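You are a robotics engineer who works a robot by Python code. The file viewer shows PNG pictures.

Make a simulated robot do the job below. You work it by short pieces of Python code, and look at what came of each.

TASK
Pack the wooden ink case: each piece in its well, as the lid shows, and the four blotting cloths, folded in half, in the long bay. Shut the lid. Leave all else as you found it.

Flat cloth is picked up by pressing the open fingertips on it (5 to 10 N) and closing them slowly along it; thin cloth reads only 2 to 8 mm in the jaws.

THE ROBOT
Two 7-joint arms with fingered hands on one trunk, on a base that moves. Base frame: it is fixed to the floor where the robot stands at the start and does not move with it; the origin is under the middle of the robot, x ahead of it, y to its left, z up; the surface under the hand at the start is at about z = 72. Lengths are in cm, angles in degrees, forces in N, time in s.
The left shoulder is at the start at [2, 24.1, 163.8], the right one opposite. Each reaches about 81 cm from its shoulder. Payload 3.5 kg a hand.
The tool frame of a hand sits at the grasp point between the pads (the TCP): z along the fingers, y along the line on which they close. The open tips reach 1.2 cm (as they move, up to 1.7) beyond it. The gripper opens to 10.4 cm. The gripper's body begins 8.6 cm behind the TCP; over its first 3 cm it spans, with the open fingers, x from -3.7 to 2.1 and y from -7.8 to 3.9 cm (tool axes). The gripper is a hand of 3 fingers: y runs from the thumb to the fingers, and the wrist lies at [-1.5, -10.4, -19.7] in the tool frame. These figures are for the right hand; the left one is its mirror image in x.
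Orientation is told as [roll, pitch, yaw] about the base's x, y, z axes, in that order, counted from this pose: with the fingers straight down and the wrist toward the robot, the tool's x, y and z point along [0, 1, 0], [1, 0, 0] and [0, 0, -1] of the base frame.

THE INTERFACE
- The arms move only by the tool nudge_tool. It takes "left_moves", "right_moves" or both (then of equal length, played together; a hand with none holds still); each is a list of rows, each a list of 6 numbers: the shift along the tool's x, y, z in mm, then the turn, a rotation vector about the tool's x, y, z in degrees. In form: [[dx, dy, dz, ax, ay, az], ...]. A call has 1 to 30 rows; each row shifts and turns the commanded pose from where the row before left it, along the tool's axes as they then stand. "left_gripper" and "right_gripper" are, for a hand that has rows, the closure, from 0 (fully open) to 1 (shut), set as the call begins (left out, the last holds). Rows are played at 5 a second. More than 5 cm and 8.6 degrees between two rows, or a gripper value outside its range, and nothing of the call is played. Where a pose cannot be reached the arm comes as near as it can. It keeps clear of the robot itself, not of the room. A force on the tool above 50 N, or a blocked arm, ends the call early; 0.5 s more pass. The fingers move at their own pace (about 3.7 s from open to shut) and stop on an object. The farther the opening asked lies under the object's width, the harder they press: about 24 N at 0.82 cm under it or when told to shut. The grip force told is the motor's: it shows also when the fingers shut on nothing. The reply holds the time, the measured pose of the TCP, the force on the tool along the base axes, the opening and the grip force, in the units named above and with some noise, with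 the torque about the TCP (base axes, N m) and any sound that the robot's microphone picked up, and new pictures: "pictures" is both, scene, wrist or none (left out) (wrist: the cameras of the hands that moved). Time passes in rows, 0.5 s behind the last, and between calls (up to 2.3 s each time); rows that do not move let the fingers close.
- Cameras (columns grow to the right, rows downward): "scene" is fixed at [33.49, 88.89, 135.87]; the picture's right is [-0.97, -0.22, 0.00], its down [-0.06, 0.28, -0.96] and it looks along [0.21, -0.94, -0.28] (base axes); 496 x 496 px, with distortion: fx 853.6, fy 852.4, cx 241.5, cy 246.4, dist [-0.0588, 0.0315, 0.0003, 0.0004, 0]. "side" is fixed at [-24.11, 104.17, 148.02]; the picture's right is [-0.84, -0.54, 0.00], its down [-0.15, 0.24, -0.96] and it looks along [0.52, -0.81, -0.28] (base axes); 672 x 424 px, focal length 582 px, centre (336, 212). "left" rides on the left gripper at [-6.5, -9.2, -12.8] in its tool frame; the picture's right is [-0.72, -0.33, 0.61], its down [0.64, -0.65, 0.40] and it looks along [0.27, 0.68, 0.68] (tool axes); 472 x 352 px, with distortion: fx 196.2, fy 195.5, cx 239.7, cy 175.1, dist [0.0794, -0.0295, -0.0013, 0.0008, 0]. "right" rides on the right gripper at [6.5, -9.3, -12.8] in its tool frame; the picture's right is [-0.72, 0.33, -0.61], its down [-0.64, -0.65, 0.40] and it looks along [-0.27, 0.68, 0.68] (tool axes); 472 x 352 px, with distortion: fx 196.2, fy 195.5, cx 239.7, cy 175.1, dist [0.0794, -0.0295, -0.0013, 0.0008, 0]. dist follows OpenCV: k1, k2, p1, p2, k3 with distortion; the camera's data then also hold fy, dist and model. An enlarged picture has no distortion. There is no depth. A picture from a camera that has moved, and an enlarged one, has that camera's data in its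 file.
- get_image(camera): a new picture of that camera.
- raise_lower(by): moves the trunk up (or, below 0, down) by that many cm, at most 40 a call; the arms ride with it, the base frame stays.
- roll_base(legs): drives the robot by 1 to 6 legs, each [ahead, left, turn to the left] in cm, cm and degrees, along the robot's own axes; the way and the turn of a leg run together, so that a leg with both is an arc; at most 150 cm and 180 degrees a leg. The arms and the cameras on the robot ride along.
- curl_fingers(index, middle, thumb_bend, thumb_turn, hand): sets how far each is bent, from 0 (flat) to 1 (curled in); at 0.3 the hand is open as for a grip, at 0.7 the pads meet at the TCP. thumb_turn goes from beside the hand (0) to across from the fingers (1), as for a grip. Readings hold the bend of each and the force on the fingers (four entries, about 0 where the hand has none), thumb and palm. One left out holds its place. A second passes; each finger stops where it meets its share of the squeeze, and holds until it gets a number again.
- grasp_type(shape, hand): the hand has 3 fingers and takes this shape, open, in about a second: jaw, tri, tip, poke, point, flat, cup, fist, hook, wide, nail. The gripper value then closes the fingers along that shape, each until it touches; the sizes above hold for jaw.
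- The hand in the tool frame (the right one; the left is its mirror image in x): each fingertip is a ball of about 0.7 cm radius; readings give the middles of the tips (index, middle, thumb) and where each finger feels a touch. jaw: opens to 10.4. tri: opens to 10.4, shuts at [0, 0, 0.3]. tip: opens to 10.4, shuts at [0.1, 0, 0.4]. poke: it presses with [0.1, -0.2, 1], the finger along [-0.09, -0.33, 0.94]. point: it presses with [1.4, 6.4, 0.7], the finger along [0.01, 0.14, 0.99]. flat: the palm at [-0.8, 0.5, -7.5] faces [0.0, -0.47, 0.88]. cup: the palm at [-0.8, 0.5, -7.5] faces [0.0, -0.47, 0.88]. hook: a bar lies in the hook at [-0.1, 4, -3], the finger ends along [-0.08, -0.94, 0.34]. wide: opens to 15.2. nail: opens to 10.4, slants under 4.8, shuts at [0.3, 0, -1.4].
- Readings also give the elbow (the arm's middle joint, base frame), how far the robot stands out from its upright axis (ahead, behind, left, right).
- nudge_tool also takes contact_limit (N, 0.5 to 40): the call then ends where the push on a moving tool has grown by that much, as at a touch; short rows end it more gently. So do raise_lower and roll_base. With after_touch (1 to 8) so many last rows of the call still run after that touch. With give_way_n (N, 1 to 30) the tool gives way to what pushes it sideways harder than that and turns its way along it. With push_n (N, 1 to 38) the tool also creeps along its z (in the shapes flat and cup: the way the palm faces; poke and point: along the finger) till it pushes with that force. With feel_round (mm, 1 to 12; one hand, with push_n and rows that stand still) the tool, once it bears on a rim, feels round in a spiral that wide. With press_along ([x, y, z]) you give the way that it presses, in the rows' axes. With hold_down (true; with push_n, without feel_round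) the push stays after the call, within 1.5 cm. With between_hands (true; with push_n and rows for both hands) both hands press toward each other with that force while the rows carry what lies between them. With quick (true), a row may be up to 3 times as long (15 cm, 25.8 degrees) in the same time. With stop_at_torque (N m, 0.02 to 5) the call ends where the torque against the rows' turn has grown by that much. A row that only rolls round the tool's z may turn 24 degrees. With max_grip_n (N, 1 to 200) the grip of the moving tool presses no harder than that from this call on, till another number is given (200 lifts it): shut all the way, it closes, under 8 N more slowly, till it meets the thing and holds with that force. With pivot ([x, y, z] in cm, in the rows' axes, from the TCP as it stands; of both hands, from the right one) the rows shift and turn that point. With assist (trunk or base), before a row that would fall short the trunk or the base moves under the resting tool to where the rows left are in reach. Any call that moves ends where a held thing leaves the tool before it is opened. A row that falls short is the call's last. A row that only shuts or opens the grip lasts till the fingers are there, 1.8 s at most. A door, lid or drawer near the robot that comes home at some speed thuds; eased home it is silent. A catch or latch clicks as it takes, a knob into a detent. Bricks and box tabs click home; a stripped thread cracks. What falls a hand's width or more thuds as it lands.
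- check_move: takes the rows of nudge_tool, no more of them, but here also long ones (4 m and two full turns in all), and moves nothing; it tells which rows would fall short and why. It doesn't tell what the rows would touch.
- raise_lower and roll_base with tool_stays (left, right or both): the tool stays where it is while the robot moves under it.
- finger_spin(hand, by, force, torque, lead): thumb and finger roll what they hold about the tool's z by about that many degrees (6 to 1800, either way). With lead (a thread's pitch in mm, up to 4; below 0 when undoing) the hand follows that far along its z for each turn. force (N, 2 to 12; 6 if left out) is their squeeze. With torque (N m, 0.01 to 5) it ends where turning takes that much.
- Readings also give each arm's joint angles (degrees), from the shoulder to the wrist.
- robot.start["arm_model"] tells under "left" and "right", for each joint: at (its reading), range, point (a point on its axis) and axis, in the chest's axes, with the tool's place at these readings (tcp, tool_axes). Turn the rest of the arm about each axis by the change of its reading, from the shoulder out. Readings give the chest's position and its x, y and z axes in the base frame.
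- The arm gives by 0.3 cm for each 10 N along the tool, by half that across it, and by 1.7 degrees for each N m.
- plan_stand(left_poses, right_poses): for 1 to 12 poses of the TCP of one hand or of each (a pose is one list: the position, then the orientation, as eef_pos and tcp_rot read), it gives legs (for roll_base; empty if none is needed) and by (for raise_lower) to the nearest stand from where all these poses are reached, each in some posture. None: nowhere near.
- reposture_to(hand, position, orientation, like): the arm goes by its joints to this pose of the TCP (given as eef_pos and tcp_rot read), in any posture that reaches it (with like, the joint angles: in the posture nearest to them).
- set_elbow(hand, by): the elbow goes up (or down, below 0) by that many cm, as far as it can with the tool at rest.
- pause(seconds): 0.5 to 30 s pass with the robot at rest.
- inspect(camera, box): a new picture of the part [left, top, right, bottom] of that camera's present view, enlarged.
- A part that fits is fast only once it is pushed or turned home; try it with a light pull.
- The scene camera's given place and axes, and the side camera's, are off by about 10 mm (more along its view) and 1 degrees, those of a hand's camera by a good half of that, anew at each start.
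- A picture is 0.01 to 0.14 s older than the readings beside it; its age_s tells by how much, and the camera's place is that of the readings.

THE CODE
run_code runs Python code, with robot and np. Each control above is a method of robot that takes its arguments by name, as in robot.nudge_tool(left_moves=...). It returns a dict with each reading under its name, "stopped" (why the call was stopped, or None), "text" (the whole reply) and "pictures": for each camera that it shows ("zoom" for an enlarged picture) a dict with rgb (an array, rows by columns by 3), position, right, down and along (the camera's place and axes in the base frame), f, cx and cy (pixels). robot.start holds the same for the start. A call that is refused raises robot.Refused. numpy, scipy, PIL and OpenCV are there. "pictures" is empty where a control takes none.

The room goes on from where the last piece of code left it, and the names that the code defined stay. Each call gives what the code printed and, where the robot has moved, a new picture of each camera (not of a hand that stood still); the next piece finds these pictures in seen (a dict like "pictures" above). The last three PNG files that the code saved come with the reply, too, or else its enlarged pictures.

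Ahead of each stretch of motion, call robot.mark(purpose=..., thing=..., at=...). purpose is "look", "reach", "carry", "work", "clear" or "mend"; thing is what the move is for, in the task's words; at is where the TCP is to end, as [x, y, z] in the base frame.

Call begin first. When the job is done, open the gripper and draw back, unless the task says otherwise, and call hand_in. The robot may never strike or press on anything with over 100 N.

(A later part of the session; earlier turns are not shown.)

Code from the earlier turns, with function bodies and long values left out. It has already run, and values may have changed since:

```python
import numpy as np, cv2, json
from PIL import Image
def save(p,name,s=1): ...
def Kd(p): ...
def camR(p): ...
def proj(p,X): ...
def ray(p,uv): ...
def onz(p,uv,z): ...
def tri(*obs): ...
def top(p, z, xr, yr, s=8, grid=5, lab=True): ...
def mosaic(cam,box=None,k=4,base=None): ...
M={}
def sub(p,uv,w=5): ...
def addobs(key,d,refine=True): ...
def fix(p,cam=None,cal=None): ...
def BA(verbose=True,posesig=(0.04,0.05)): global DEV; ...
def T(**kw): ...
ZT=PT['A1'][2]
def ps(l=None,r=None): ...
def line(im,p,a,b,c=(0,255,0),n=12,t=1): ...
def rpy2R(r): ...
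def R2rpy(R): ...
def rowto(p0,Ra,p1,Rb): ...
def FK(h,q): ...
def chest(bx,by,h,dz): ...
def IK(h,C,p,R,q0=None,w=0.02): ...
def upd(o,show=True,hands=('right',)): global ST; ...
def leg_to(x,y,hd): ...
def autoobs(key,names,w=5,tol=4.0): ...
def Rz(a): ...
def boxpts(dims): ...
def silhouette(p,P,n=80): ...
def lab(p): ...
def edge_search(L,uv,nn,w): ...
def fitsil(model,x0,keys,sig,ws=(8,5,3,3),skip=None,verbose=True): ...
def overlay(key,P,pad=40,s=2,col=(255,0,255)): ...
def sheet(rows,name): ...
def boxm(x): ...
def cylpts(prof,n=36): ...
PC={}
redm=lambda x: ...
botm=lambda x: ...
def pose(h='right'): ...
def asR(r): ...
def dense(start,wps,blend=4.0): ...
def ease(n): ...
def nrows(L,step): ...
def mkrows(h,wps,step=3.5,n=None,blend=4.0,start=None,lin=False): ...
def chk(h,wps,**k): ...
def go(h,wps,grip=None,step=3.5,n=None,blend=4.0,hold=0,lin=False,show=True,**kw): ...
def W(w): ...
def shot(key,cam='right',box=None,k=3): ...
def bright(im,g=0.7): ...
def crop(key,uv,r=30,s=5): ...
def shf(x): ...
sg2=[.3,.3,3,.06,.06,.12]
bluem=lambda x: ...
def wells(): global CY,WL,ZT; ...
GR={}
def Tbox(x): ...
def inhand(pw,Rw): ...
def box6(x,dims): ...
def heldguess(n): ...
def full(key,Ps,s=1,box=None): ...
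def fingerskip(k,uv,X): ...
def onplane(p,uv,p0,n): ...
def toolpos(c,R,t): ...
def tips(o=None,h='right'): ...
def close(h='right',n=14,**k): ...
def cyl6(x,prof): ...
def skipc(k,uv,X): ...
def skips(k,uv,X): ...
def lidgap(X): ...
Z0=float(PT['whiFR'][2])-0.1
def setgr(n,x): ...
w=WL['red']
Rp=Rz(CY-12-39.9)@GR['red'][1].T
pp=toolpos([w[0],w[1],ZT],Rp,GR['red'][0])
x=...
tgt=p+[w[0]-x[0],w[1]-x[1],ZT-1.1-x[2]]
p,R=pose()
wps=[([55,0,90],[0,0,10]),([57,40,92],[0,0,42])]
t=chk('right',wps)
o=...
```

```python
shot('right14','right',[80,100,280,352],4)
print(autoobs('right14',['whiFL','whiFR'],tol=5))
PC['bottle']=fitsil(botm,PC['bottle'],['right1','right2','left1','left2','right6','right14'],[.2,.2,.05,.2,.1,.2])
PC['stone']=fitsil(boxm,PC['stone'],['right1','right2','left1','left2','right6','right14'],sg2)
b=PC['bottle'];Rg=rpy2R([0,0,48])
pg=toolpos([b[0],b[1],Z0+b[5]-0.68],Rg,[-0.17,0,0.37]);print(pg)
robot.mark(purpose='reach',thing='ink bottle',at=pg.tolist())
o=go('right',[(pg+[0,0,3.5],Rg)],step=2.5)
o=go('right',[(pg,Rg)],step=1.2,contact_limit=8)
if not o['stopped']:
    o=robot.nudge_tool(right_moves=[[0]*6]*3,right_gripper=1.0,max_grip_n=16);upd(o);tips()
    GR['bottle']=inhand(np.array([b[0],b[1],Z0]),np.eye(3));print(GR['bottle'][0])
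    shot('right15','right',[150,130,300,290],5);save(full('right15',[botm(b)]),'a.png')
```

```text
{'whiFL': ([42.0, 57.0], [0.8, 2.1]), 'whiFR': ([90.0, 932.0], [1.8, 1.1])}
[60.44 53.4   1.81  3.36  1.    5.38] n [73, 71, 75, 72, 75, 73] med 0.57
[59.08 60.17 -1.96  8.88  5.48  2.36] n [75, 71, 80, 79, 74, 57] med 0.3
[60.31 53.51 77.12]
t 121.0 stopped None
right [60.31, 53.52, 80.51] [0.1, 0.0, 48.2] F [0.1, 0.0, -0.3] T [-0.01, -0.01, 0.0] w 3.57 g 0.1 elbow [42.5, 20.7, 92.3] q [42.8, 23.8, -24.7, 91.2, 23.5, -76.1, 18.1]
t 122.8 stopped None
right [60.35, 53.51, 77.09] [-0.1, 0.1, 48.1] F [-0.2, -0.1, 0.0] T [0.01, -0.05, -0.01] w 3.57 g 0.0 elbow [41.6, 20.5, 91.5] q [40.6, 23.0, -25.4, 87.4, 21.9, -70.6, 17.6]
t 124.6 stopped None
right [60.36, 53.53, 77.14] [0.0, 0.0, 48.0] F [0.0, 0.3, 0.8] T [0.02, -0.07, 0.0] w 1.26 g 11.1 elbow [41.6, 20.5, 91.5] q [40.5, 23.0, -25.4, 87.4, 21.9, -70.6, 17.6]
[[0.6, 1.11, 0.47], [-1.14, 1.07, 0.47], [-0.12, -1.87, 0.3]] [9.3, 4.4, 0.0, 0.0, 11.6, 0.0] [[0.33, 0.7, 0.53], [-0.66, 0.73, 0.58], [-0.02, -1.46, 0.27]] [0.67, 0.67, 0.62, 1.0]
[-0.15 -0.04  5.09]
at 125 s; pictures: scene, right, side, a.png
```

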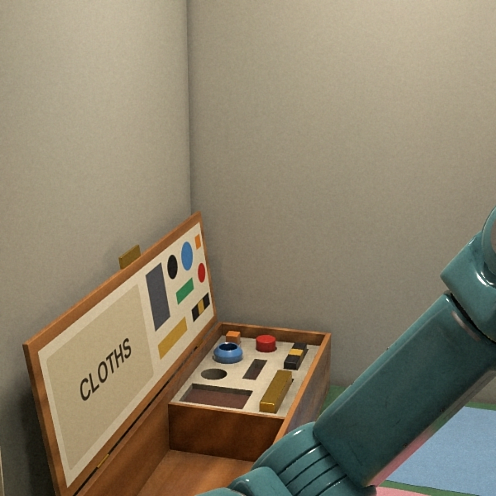

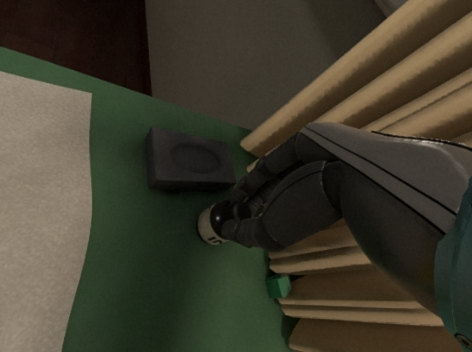

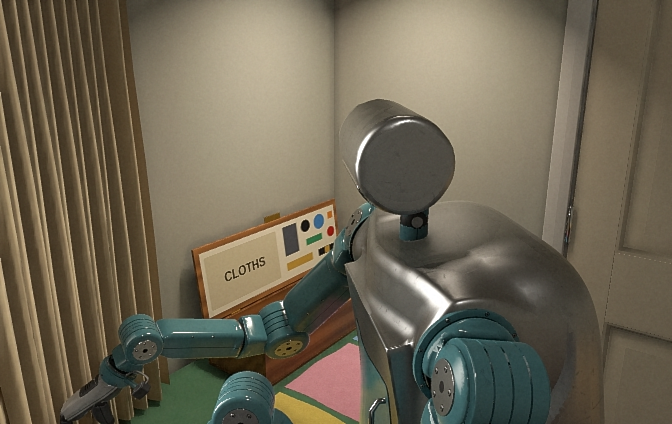

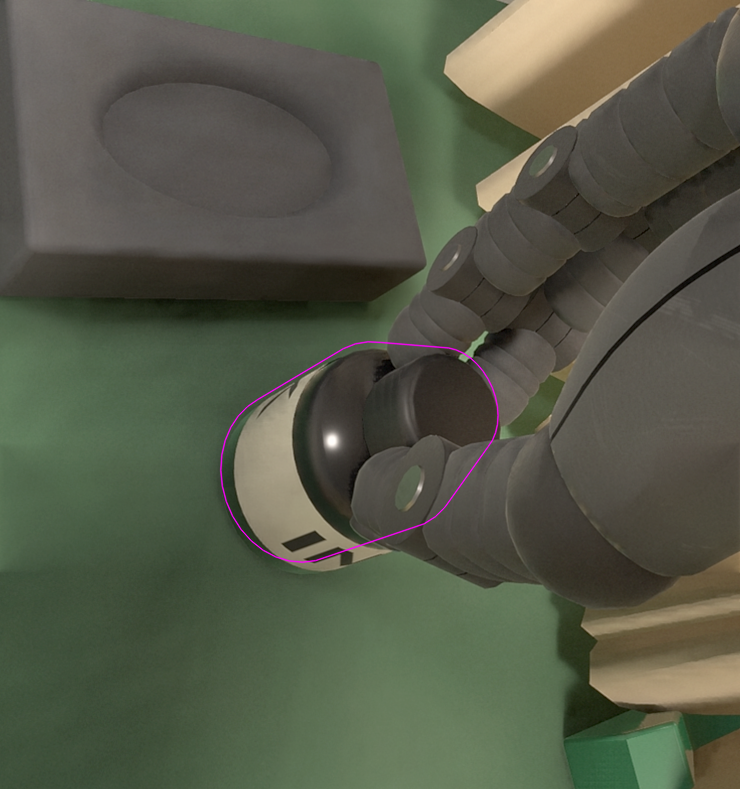

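```python
z=robot.inspect(camera='right',box=[245,258,317,312])['pictures']['zoom'];z['cam']='right';M['gr2']=z
GR['bottle']=(GR['bottle'][0]+[0,-0.25,0],GR['bottle'][1])
w=WL['bottle'];Rp=Rz(CY-58-48)@GR['bottle'][1].T
pp=toolpos([w[0],w[1],ZT],Rp,GR['bottle'][0]);print(pp,R2rpy(Rp))
p,R=pose()
wps=[(p+[-1.5,-2,10],R),([59,20,89.5],[0,0,12]),([59.5,-10,89.5],[0,0,-38]),(pp+[-1.5,2,4],Rp),(pp+[-0.3,0,1.1],Rp)]
t=chk('right',wps+[(pp-[0,0,3.7],Rp)])
if 'every row' in t:
    robot.mark(purpose='carry',thing='ink bottle',at=(pp-[0,0,3.7]).tolist())
    o=go('right',wps,step=3.7);tips()
    shot('right16','right',[140,120,320,300],4);shot('scene16','scene',[160,290,300,410],5)
    bop=[(1.8,0.03),(1.8,3.36),(1.0,5.38)]
    tp,tR=pose();x0=np.concatenate([tp+tR@GR['bottle'][0],[0,0]]);print(x0)
    P=cyl6(x0,bop);WP=cylpts([(1.98,0)])+w
    sheet([[full('right16',[P,WP]),full('scene16',[P,WP])]],'a.png')
```

```text
[ 62.54 -24.62  85.01] [  0.     0.   -61.57]
29 every row is in reach
right fingertips at the last pose, as now bent (base frame): [[63.3, -25.3, 81.0], [61.8, -26.1, 81.1], [61.3, -23.0, 81.2]]
t 130.3 stopped None
right [61.89, -24.64, 86.34] [-0.3, -0.1, -61.8] F [-0.3, 0.1, -0.8] T [-0.03, -0.06, 0.03] w 1.02 g 15.5 elbow [31.7, -5.2, 96.6] q [-15.5, 44.0, 78.7, 80.6, 13.4, -85.4, 36.7]
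[[0.6, 1.11, 0.47], [-1.14, 1.07, 0.47], [0.02, -1.76, 0.32]] [10.5, 4.6, 0.0, 0.0, 15.3, 0.1] [[0.4, 0.64, 0.52], [-0.85, 0.75, 0.56], [-0.13, -1.34, 0.26]] [0.65, 0.67, 0.62, 1.0]
[ 61.6  -24.47  81.25   0.     0.  ]
at 130 s; pictures: scene, right, side, a.png
```

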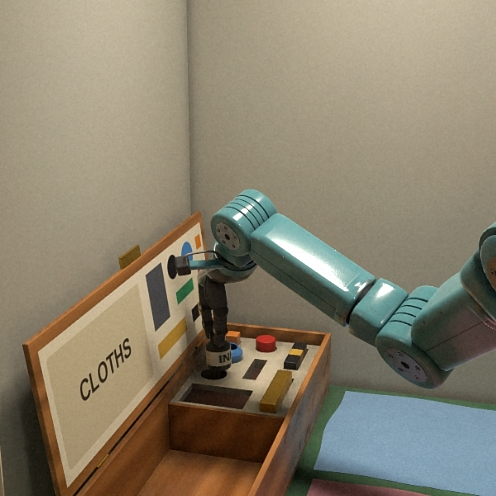

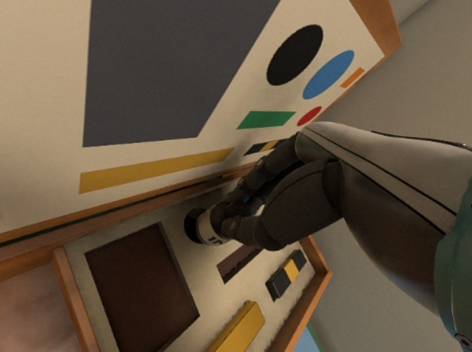

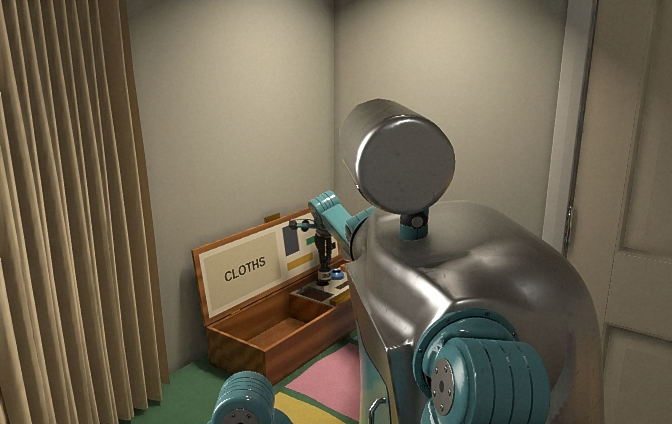

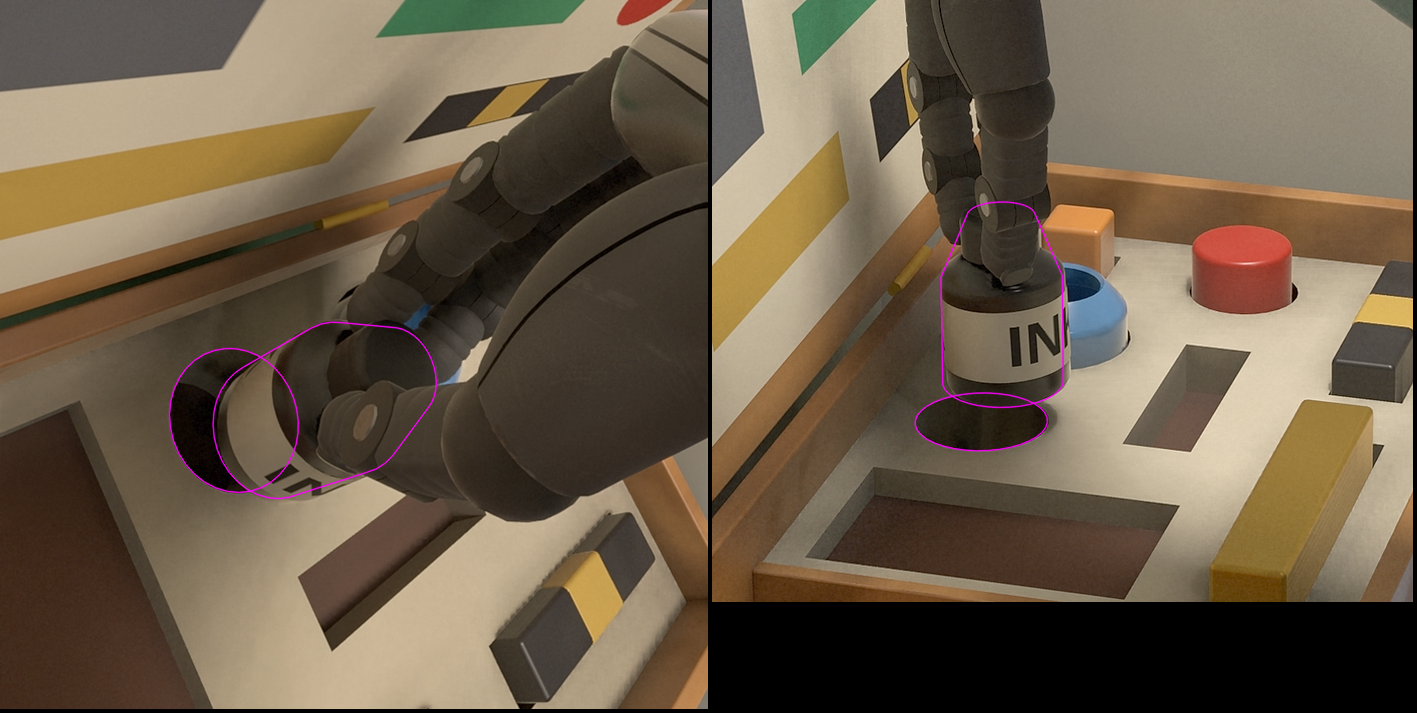

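```python
bop2=[(1.72,0.0),(1.81,0.12),(1.81,3.36)]
def skipb(k,uv,X):
    tp,tR=pose();t=tR.T@(X-tp)
    if k[0]=='s': return X[2]>x0[2]+3.45 or (X[2]>x0[2]+3.2 )
    return X[2]>x0[2]+3.2 or (t[0]<0 and t[1]<0 and X[2]>x0[2]+1.5)
x=fitsil(lambda x:cyl6(x,bop2),x0+[-.15,0,.05,0,2],['right16','scene16'],[.2,.2,.1,2,2],ws=(6,4,3),skip=skipb)
P=cyl6(x,bop2);cap=cyl6(x,[(1.0,4.3),(1.0,5.38)])
sheet([[full('right16',[P,cap])[250:560,130:480],full('scene16',[P,cap])[150:480,150:420]]],'a.png')
im=Image.open('a.png');im.resize((im.width*2,im.height*2),Image.LANCZOS).save('a.png')
```

```text
[ 61.44 -24.46  81.27   0.02   2.35] n [42, 43] med 0.45
at 130 s; pictures: a.png
```

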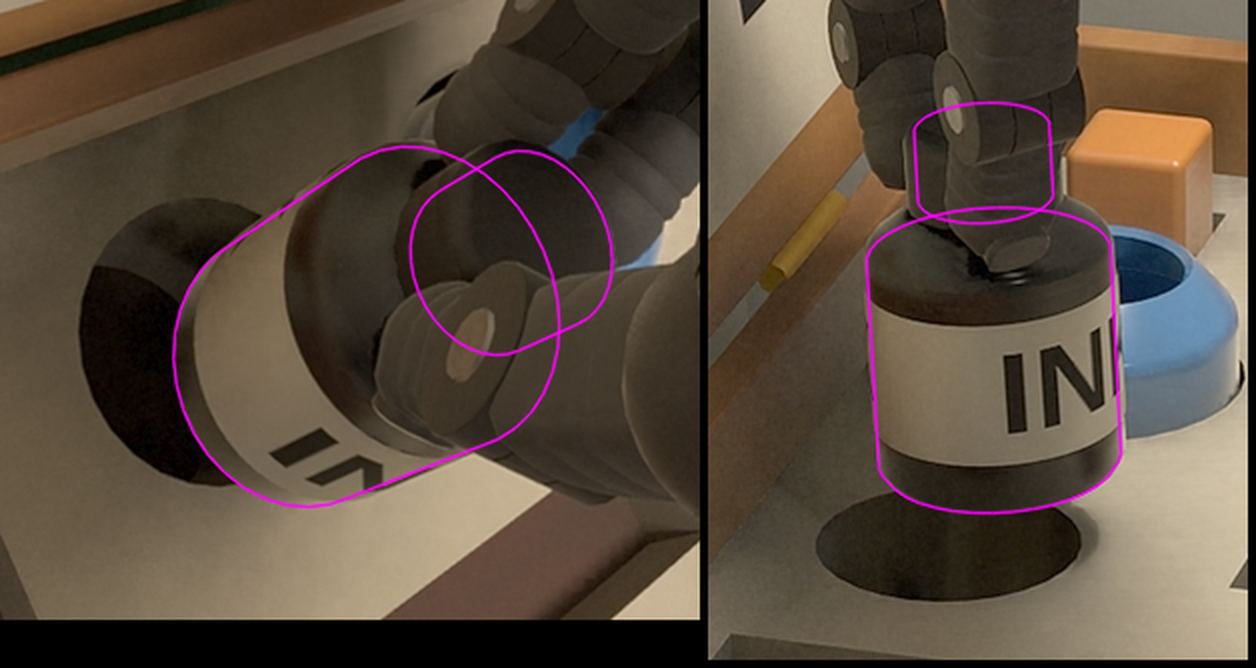

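```python
setgr('bottle',[*x,0]);Rp=GR['bottle'][1].T
pp=toolpos([w[0],w[1],ZT],Rp,GR['bottle'][0]);print(pp,R2rpy(Rp))
o=go('right',[(pp+[0,0,0.5],Rp),(pp-[0,0,3.6],Rp)],step=0.5,contact_limit=3.5,lin=True,blend=0.3);tips()
shot('scene5','scene',[170,310,280,410],5);save(bright(M['scene5']['rgb']),'a.png')
```

```text
[ 62.51 -24.61  85.  ] [  1.76  -1.23 -61.82]
t 132.9 stopped None
right [62.57, -24.58, 81.41] [1.9, -1.3, -61.8] F [-0.3, -0.4, 0.1] T [0.03, -0.04, 0.04] w 1.02 g 15.8 elbow [30.9, -4.1, 94.9] q [-13.7, 40.3, 74.8, 76.8, 12.3, -75.8, 39.3]
[[0.6, 1.11, 0.47], [-1.14, 1.07, 0.47], [0.02, -1.76, 0.32]] [10.6, 5.1, 0.0, 0.0, 15.6, 0.0] [[0.38, 0.71, 0.54], [-0.75, 0.62, 0.66], [-0.09, -1.33, 0.3]] [0.66, 0.67, 0.62, 1.0]
at 133 s; pictures: scene, right, side, a.png
```

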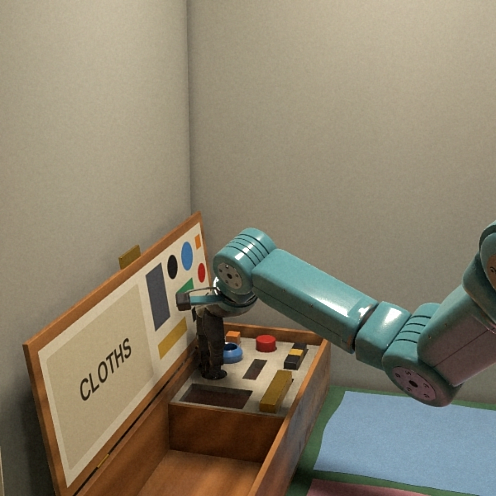

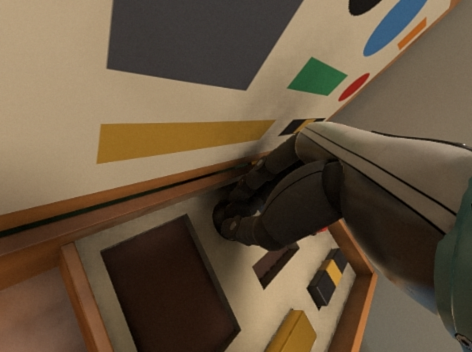

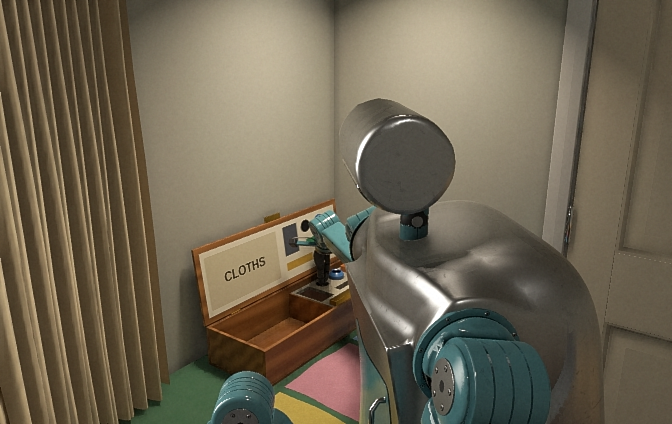

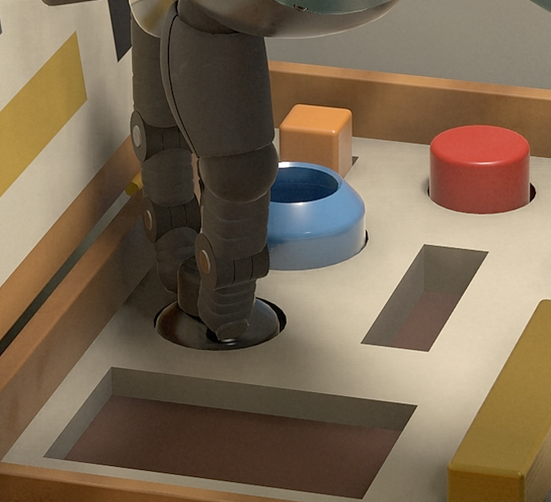

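```python
sheet([[bright(cv2.resize(M[k]['rgb'],None,fx=2,fy=2,interpolation=cv2.INTER_CUBIC)) for k in ('gr2','gl')]],'a.png')
print([ (k,M[k]['rgb'].shape) for k in ('gr2','gl','gr')])
```

```text
[('gr2', (351, 472, 3)), ('gl', (351, 472, 3)), ('gr', (351, 472, 3))]
at 133 s; pictures: a.png
```

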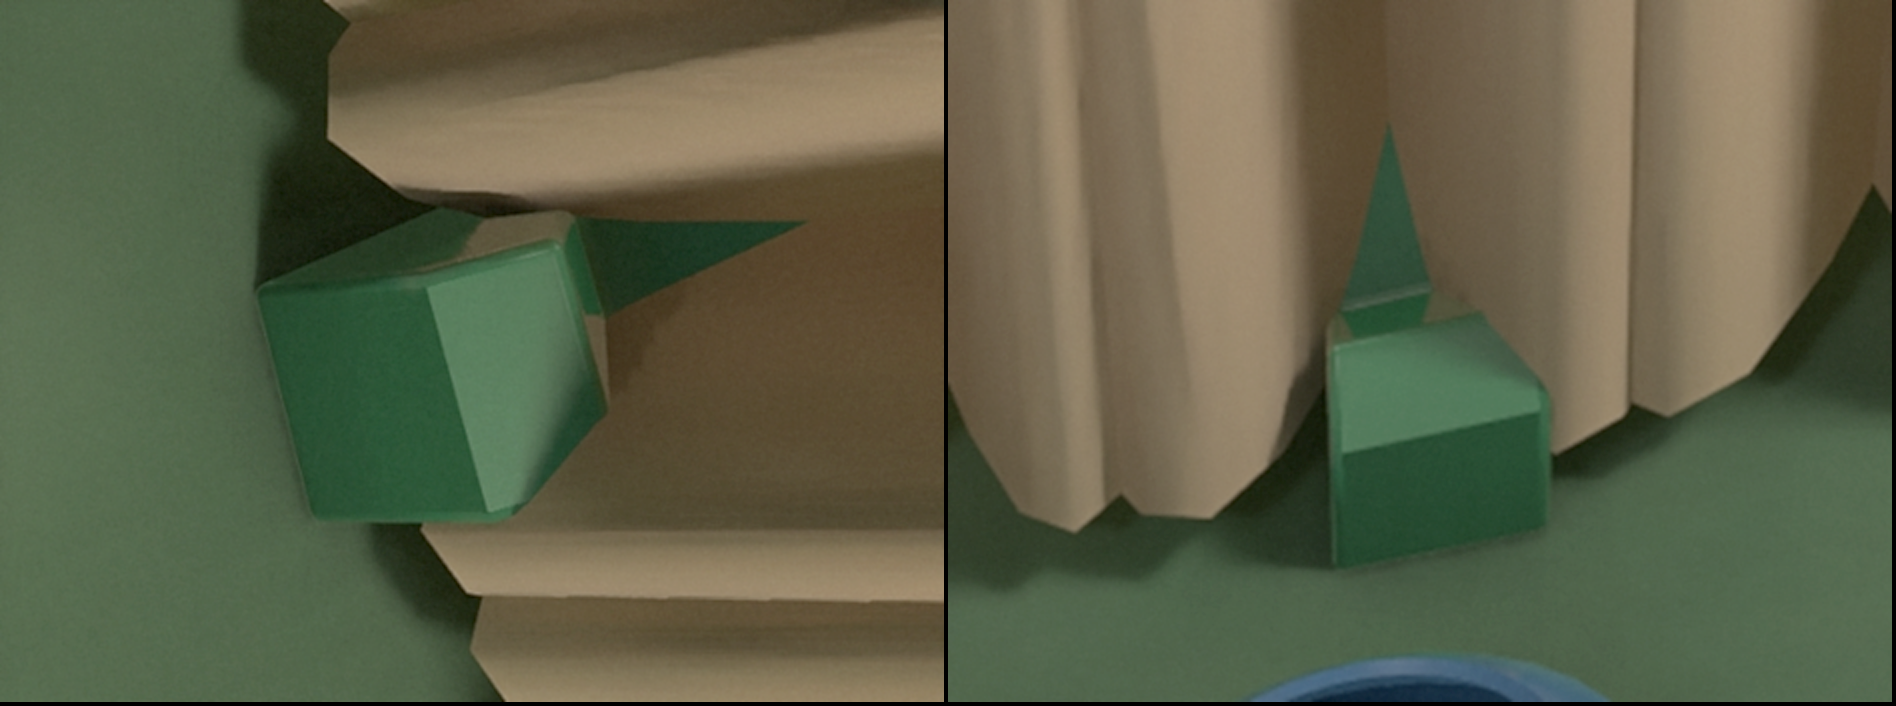

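```python
A=lambda u,v:(u/2,v/2);B=lambda u,v:((u-948)/2,v/2)
print('bottom left',T(gr2=A(258,291),gl=B(1334,568)))
print('bottom right',T(gr2=A(314,520),gl=B(1546,527)))
print('shoulder left',T(gr2=A(428,290),gl=B(1342,453)))
print('shoulder right',T(gr2=A(489,511),gl=B(1539,409)))
print('peak left',T(gr2=A(556,246),gl=B(1337,348)))
print('peak left back',T(gr2=A(571,214),gl=B(1335,316)))
print('tri tip',T(gr2=A(808,222),gl=B(1389,122)))
print('base left edge',onz(fix(M['gr2']),A(440,207),Z0),onz(fix(M['gr2']),A(258,291),Z0),onz(fix(M['gr2']),A(314,520),Z0))
```

```text
bottom left (array([65.46, 46.64, 72.57]), array([0.02, 0.02]))
bottom right (array([65.63, 44.88, 72.32]), array([0.03, 0.03]))
shoulder left (array([65.48, 46.55, 74.42]), array([0.02, 0.02]))
shoulder right (array([65.62, 44.95, 74.25]), array([0.02, 0.02]))
peak left (array([66.52, 46.55, 74.91]), array([0.01, 0.01]))
peak left back (array([67.55, 46.54, 74.27]), array([0.02, 0.02]))
tri tip (array([68.94, 46.02, 75.54]), array([0.01, 0.01]))
base left edge [68.47 46.52 72.05] [65.98 46.53 72.05] [65.93 44.79 72.05]
at 133 s; pictures: none, as the robot has not moved
```

```python
r3=fix(M['right3']);a_=onz(r3,(548,303),Z0);b_=onz(r3,(765,385),Z0);print(a_,b_)
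wallp=a_;walln=Rz(CY)[:,0]
m=shot('left3','left',[40,0,400,180],3);p=fix(m);im=bright(m['rgb'])
for z in (72,80,90,100,110,120):
    line(im,p,[*(wallp[:2]+Rz(CY)[:2,1]*30),z],[*(wallp[:2]+Rz(CY)[:2,1]*160),z],(0,255,0))
save(im,'a.png')
```

```text
[72.99 25.01 72.05] [72.19 11.11 72.05]
at 133 s; pictures: a.png
```

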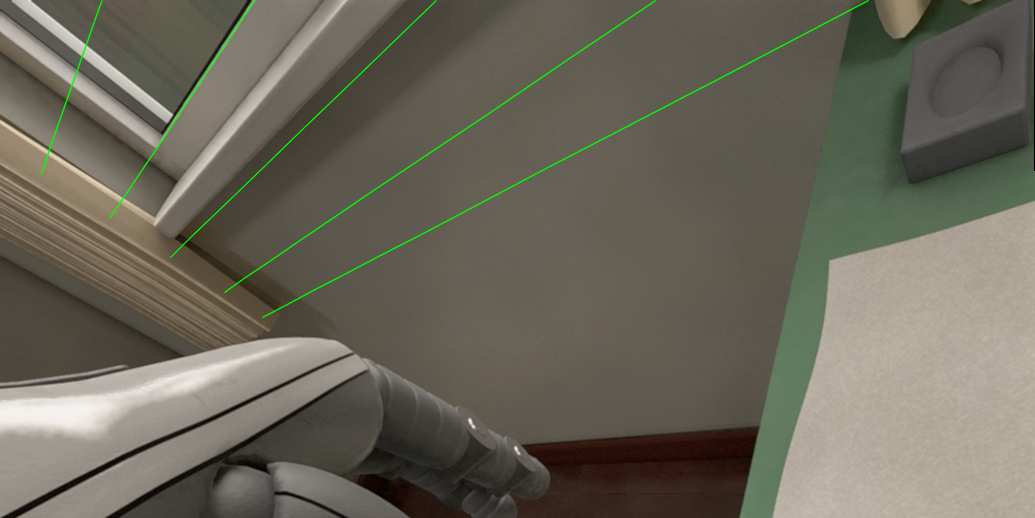

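```python
p,R=pose()
robot.mark(purpose='clear',thing='ink bottle',at=(p+[-2.5,2,6]).tolist())
o=robot.nudge_tool(right_moves=[[0]*6]*2+mkrows('right',[(p+[0,0,2.2],R),(p+[-2.5,2,6],R)],step=2),right_gripper=W(2.5),max_grip_n=14);upd(o)
GN=np.array([69.45,45.6,-1.0]);Rg=rpy2R([-18,0,89])
pg=toolpos([GN[0]-0.5,GN[1],Z0+1.33],Rg,[0,0,0.33]);print(pg)
wps=[([58.5,-5,89],[0,0,-15]),([58,28,87],[-10,0,60]),(pg+[-9,-1,5],Rg),(pg+[-6.5,0,2.2],Rg)]
t=chk('right',wps+[(pg,Rg)])
if 'every row' in t:
    robot.mark(purpose='reach',thing='green brush rest',at=pg.tolist())
    o=go('right',wps,step=4.2,grip=W(3.9))
    shot('right17','right',[140,120,340,330],4);save(bright(M['right17']['rgb']),'a.png')
```

```text
t 135.9 stopped None
right [60.08, -22.58, 87.35] [1.9, -1.3, -61.8] F [0.1, 0.3, -0.6] T [-0.1, -0.04, -0.03] w 2.35 g 0.0 elbow [29.4, -4.7, 95.0] q [-16.7, 38.6, 80.4, 91.6, 13.9, -89.0, 38.5]
[68.85 45.6  73.69]
28 every row is in reach
right fingertips at the last pose, as now bent (base frame): [[68.5, 47.6, 73.3], [70.2, 47.6, 73.8], [69.0, 43.5, 73.4]]
t 140.9 stopped None
right [62.32, 45.6, 76.02] [-18.0, 0.1, 89.0] F [-0.6, 0.9, 0.5] T [-0.18, -0.09, -0.06] w 3.54 g 0.0 elbow [42.4, 11.9, 92.7] q [31.1, 37.4, -21.1, 93.1, 46.1, -59.4, -34.7]
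at 141 s; pictures: scene, right, side, a.png
```

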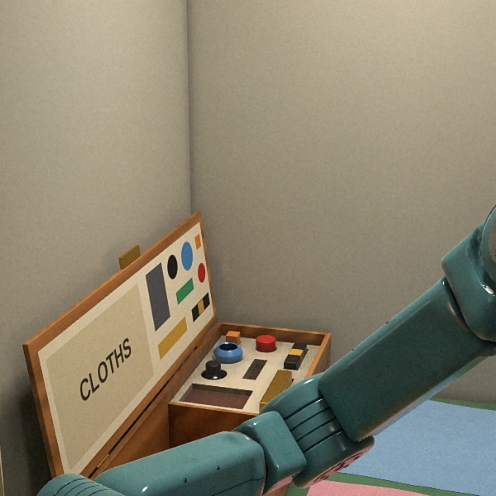

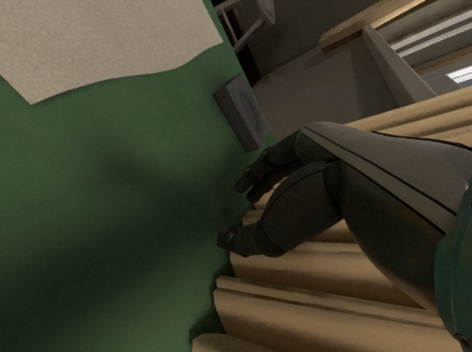

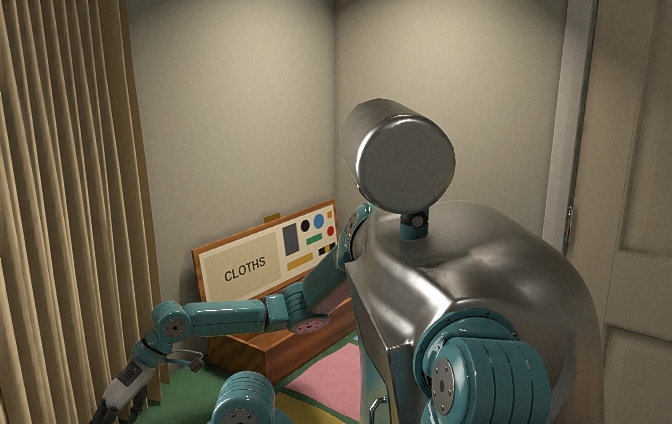

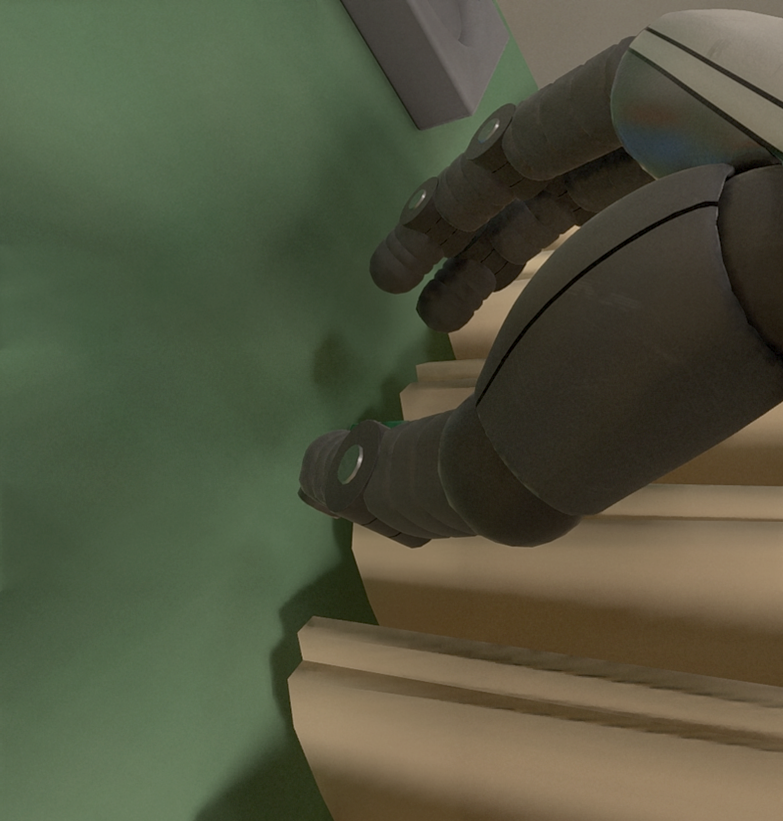

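```python
print(proj(fix(M['right17']),np.array([[65.98,46.53,Z0],[65.98,46.53,Z0+1.85]])))
o=go('right',[(pg+[-3.5,0,0.3],Rg),(pg,Rg)],step=0.9,contact_limit=4.5,lin=True,blend=1.5);tips()
if not o['stopped']:
    o=robot.nudge_tool(right_moves=[[0]*6]*4,right_gripper=1.0,max_grip_n=14);upd(o);tips()
    GR['green']=inhand(np.array([GN[0],GN[1],Z0]),Rz(GN[2]));print(GR['green'][0])
```

```text
[[352.3  428.7 ]
 [405.91 425.7 ]]
t 142.8 stopped stopped in row 4 (right hand): the force on the tool changed by as much as was asked; the commanded pose now lies on the row's line, as far along as the tool got
right [64.24, 45.67, 74.59] [-18.0, 0.0, 89.1] F [-3.7, 0.4, 0.9] T [-0.09, -0.04, 0.06] w 3.67 g 0.2 elbow [42.8, 12.9, 92.8] q [33.3, 36.4, -21.8, 86.1, 48.5, -56.5, -39.8]
time: 142.8
left_eef_pos: [23.97, 67.01, 87.62]
left_tcp_rot: [-0.1, 0.1, 42.2]
left_ft_force: [-0.4, 0.0, -0.4]
left_ft_torque: [-0.01, -0.06, 0.02]
left_gripper_width: 10.37
left_grip_force: 0.1
left_shape: jaw
left_bend: [0.3, 0.3, 0.3, 0.97]
left_finger forces: [0.0, 0.0, 0.0, 0.1, 0.1, 0.1]
left_fingertips: [[-0.65, 5.77, 0.31], [1.07, 5.94, 0.38], [0.03, -5.95, 0.23]]
left_joint angles: [19.4, -8.2, -21.9, 134.8, -18.0, -110.2, 10.0]
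left_elbow: [-1.0, 53.9, 85.8]
right_eef_pos: [64.24, 45.67, 74.59]
right_tcp_rot: [-18.0, 0.0, 89.1]
right_ft_force: [-3.7, 0.4, 0.9]
right_ft_torque: [-0.09, -0.04, 0.06]
right_gripper_width: 3.67
right_grip_force: 0.2
right_shape: jaw
right_bend: [0.55, 0.55, 0.56, 1.0]
right_finger forces: [0.0, 3.7, 0.1, 0.0, 0.0, 0.1]
right_fingertips: [[0.59, 2.57, 0.34], [-1.07, 2.59, 0.42], [-0.04, -2.8, 0.21]]
right_touch: [-, [-1.59, 2.6, 1.02], -]
right_joint angles: [33.3, 36.4, -21.8, 86.1, 48.5, -56.5, -39.8]
right_elbow: [42.8, 12.9, 92.8]
right joints allow a turn about the tool's z of: [200.0, -100.0]
trunk travel left (down, up): [-24.4, 51.0]
robot x, y, heading: [-0.19, 29.49, 42.3]
stands out: [64.0, 24.0, 30.0, 48.0]
chest position: [4.56, 33.74, 115.02]
chest axes: [[0.729, 0.6615, -0.1762], [-0.6721, 0.7405, -0.0003], [0.1302, 0.1186, 0.9844]]
stopped in row 4 (right hand): the force on the tool changed by as much as was asked; the commanded pose now lies on the row's line, as far along as the tool got
[[0.59, 2.57, 0.34], [-1.07, 2.59, 0.42], [-0.04, -2.8, 0.21]] [0.0, 3.7, 0.1, 0.0, 0.0, 0.1] [None, [-1.59, 2.6, 1.02], None] [0.55, 0.55, 0.56, 1.0]
at 143 s; pictures: scene, right, side
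```

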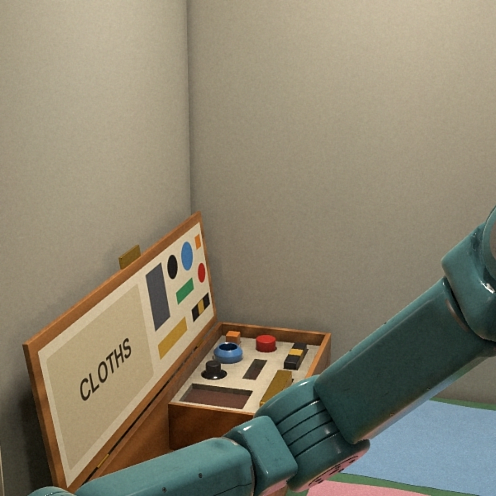

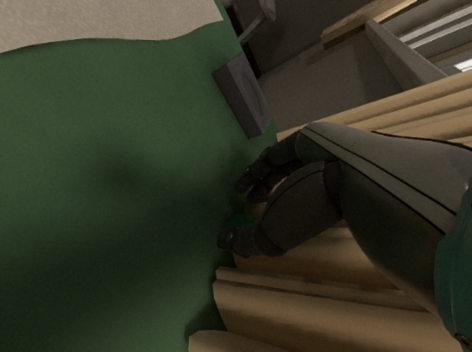

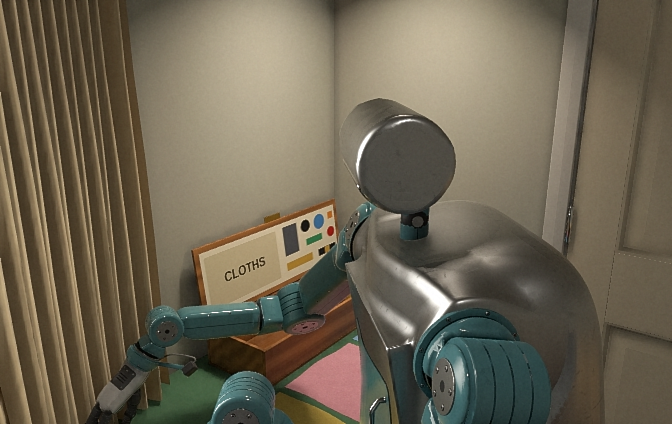

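```python
shot('right18','right',[170,120,340,330],5);save(bright(M['right18']['rgb'],.55),'a.png')
shot('side18','side',[60,300,220,424],5)
p0_=M['side0'];p1_=M['side18']
Hm=Kd(p1_)[0]@np.linalg.inv(Kd(p0_)[0]);old=cv2.warpPerspective(p0_['rgb'],Hm,p1_['rgb'].shape[1::-1])
sheet([[bright(old),bright(p1_['rgb'])]],'b.png')
for a,b in [((879,272),(243,350)),((893,325),(328,333)),((900,366),(397,321))]:
    print(T(right1=a,left1=b))
```

```text
(array([67.16, 63.82, 73.04]), array([0.03, 0.03]))
(array([67.15, 59.91, 72.9 ]), array([0.05, 0.05]))
(array([66.84, 56.9 , 72.92]), array([0.01, 0.01]))
at 143 s; pictures: a.png, b.png
```

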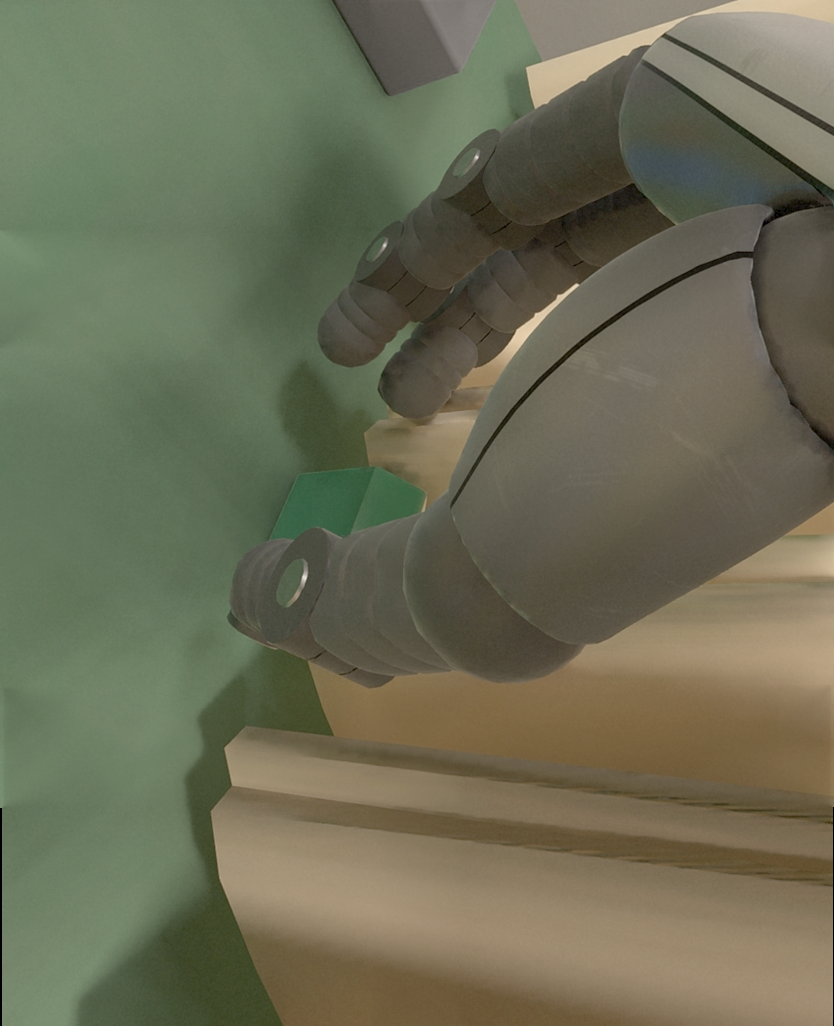

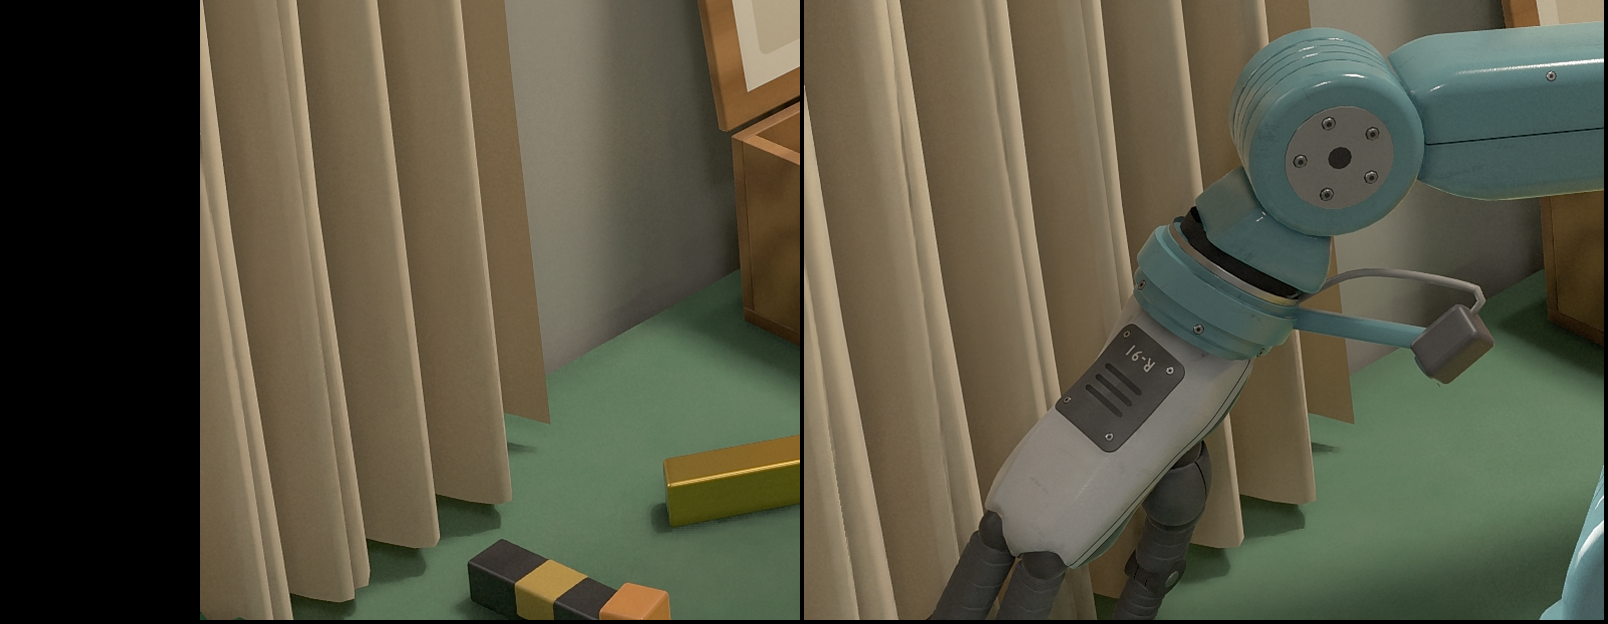

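```python
print('bottom left',T(gr2=A(258,291),gl=B(1334,568),right18=(296,474)))
print('shoulder left',T(gr2=A(428,290),gl=B(1342,453),right18=(374,469)))
print('peak left',T(gr2=A(556,246),gl=B(1337,348),right18=(424,495)))
C_=lambda u,v:((u-708)/1.5,v/1.5)
print('bottom left',T(gr2=A(258,291),gr=C_(1037,270),right18=(296,474)))
print('bottom right',T(gr2=A(314,520),gr=C_(1059,360),gl=B(1546,527)))
print('shoulder left',T(gr2=A(428,290),gr=C_(1084,233),right18=(374,469)))
print('peak left',T(gr2=A(556,246),gr=C_(1141,214),right18=(424,495)))
print('fold L',T(gr2=A(328,138),gr=C_(1056,193),gl=B(1213,519),right18=(364,436)))
print('fold L2',T(gr2=A(323,0),gr=C_(1051,134),gl=B(1076,532)))
print('fold R',T(gr2=A(421,528),gr=C_(1089,346),gl=B(1557,455)))
print('fold R2',T(gr2=A(471,650),gr=C_(1110,387),gl=B(1668,417)))
save(np.hstack([top(fix(M[k]),73.0,(63,74),(28,66),20,grid=1) for k in ('right1','left1')]),'a.png')
```

```text
bottom left (array([65.85, 46.59, 72.09]), array([0.07, 0.04, 0.06]))
shoulder left (array([65.81, 46.5 , 74.06]), array([0.05, 0.05, 0.02]))
peak left (array([66.73, 46.52, 74.69]), array([0.04, 0.03, 0.02]))
bottom left (array([65.86, 46.59, 72.13]), array([0.05, 0.08, 0.1 ]))
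bottom right (array([65.8 , 44.85, 72.16]), array([0.02, 0.04, 0.06]))
shoulder left (array([65.83, 46.49, 74.08]), array([0.03, 0.04, 0.05]))
peak left (array([66.71, 46.52, 74.72]), array([0.03, 0.04, 0.04]))
fold L (array([66.03, 47.64, 73.25]), array([0.03, 0.04, 0.06, 0.03]))
fold L2 (array([66.06, 48.74, 73.55]), array([0.09, 0.04, 0.13]))
fold R (array([65.91, 44.74, 73.16]), array([0.06, 0.03, 0.06]))
fold R2 (array([65.99, 43.87, 73.28]), array([0.04, 0.02, 0.06]))
at 143 s; pictures: a.png
```

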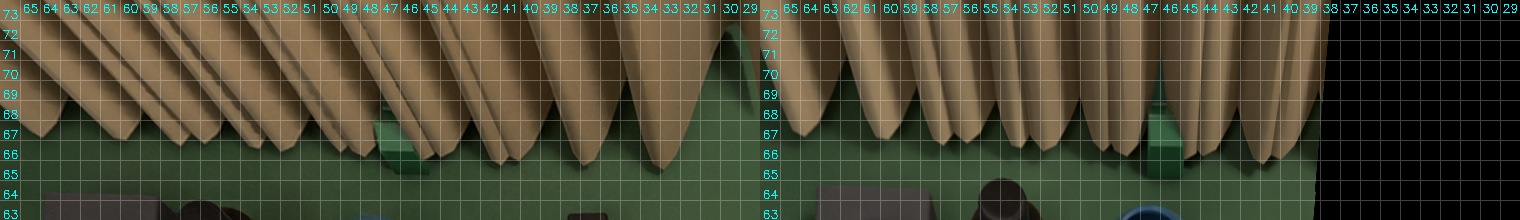

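```python
robot.mark(purpose='reach',thing='green brush rest',at=[64.6,45.67,74.6])
p,R=pose()
for i in range(2):
    o=robot.nudge_tool(right_moves=[rowto(p,R,p+[0.15,0,0],R)]+[[0]*6]*2,contact_limit=6);upd(o);tips();print(o.get('right_mean force'))
    if o['stopped'] or o['right_ft_force'][0]<-7: break
```

```text
t 143.6 stopped None
right [64.27, 45.61, 74.58] [-17.7, 0.1, 89.3] F [-5.5, 1.0, -0.4] T [-0.14, 0.01, 0.15] w 3.77 g 0.1 elbow [42.8, 12.9, 92.9] q [33.5, 36.5, -21.8, 85.8, 49.1, -56.7, -40.2]
[[0.59, 2.57, 0.34], [-1.1, 2.73, 0.41], [-0.04, -2.8, 0.21]] [0.0, 5.6, 0.2, 0.0, 0.0, 0.0] [None, [-1.5, 2.61, 0.95], None] [0.55, 0.55, 0.56, 1.0]
[-5.71, 0.98, -0.5]
t 144.4 stopped None
right [64.3, 45.69, 74.58] [-17.7, 0.0, 89.4] F [-8.0, 0.6, 1.0] T [-0.13, -0.04, 0.14] w 3.71 g 0.0 elbow [42.9, 13.0, 92.9] q [33.7, 36.4, -21.9, 85.5, 49.3, -56.6, -40.5]
[[0.59, 2.57, 0.34], [-1.06, 2.55, 0.37], [-0.04, -2.8, 0.21]] [0.0, 7.7, 0.0, 0.1, 0.1, 0.1] [None, [-1.5, 2.67, 0.99], None] [0.55, 0.55, 0.56, 1.0]
[-7.85, 0.65, 1.01]
at 144 s; pictures: scene, side
```

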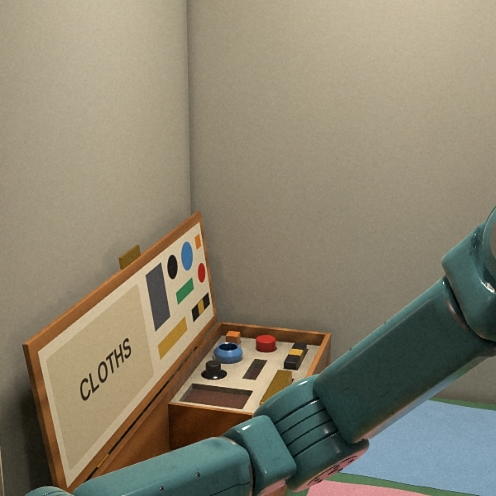

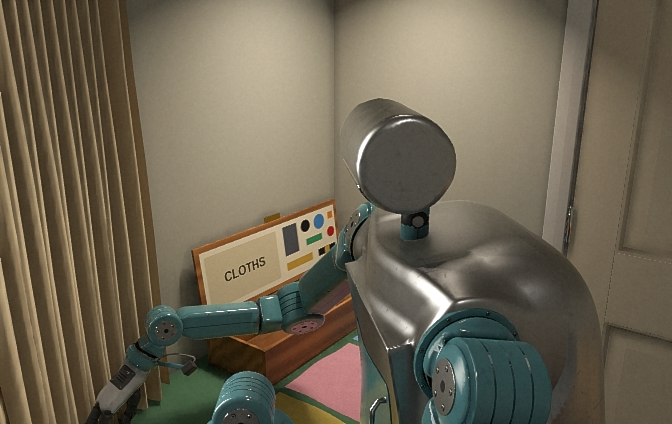

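```python
p,R=pose();Rg=rpy2R([-18,0,89])
robot.mark(purpose='mend',thing='green brush rest',at=[65,43.6,76.4])
o=go('right',[(p+[-0.9,0,0.3],Rg),([63.7,43.6,76.4],Rg)],step=1.5,blend=0.4)
o=go('right',[([64.95,43.6,76.4],Rg)],step=0.2,lin=True,contact_limit=3,show=False);upd(o);tips()
tp,tR=pose();print([None if t is None else tp+tR@t for t in o.get('right_touch') or []],[tp+tR@t for t in o['right_fingertips']])
```

```text
t 145.6 stopped None
right [63.95, 43.53, 76.38] [-18.9, 0.1, 88.3] F [-4.6, 2.7, -0.7] T [-0.35, -0.6, -0.28] w 3.67 g 0.0 elbow [42.7, 10.4, 93.4] q [29.9, 40.3, -19.4, 92.8, 48.7, -58.1, -36.7]
t 146.6 stopped stopped in row 2 (right hand): the force on the tool changed by as much as was asked; the commanded pose now lies on the row's line, as far along as the tool got
right [63.98, 43.47, 76.46] [-19.1, -0.2, 88.3] F [-2.8, 0.9, 0.2] T [-0.17, -0.36, -0.18] w 3.67 g 0.1 elbow [42.6, 10.3, 93.4] q [29.7, 40.5, -19.3, 93.1, 48.7, -57.8, -36.7]
[[0.59, 2.57, 0.34], [-1.11, 2.7, 0.48], [-0.04, -2.8, 0.21]] [0.0, 0.1, 0.1, 0.0, 0.0, 0.1] None [0.55, 0.55, 0.56, 1.0]
[] [array([63.61, 46.05, 75.95]), array([65.27, 46.13, 76.38]), array([64.  , 40.67, 76.26])]
at 147 s; pictures: scene, right, side
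```

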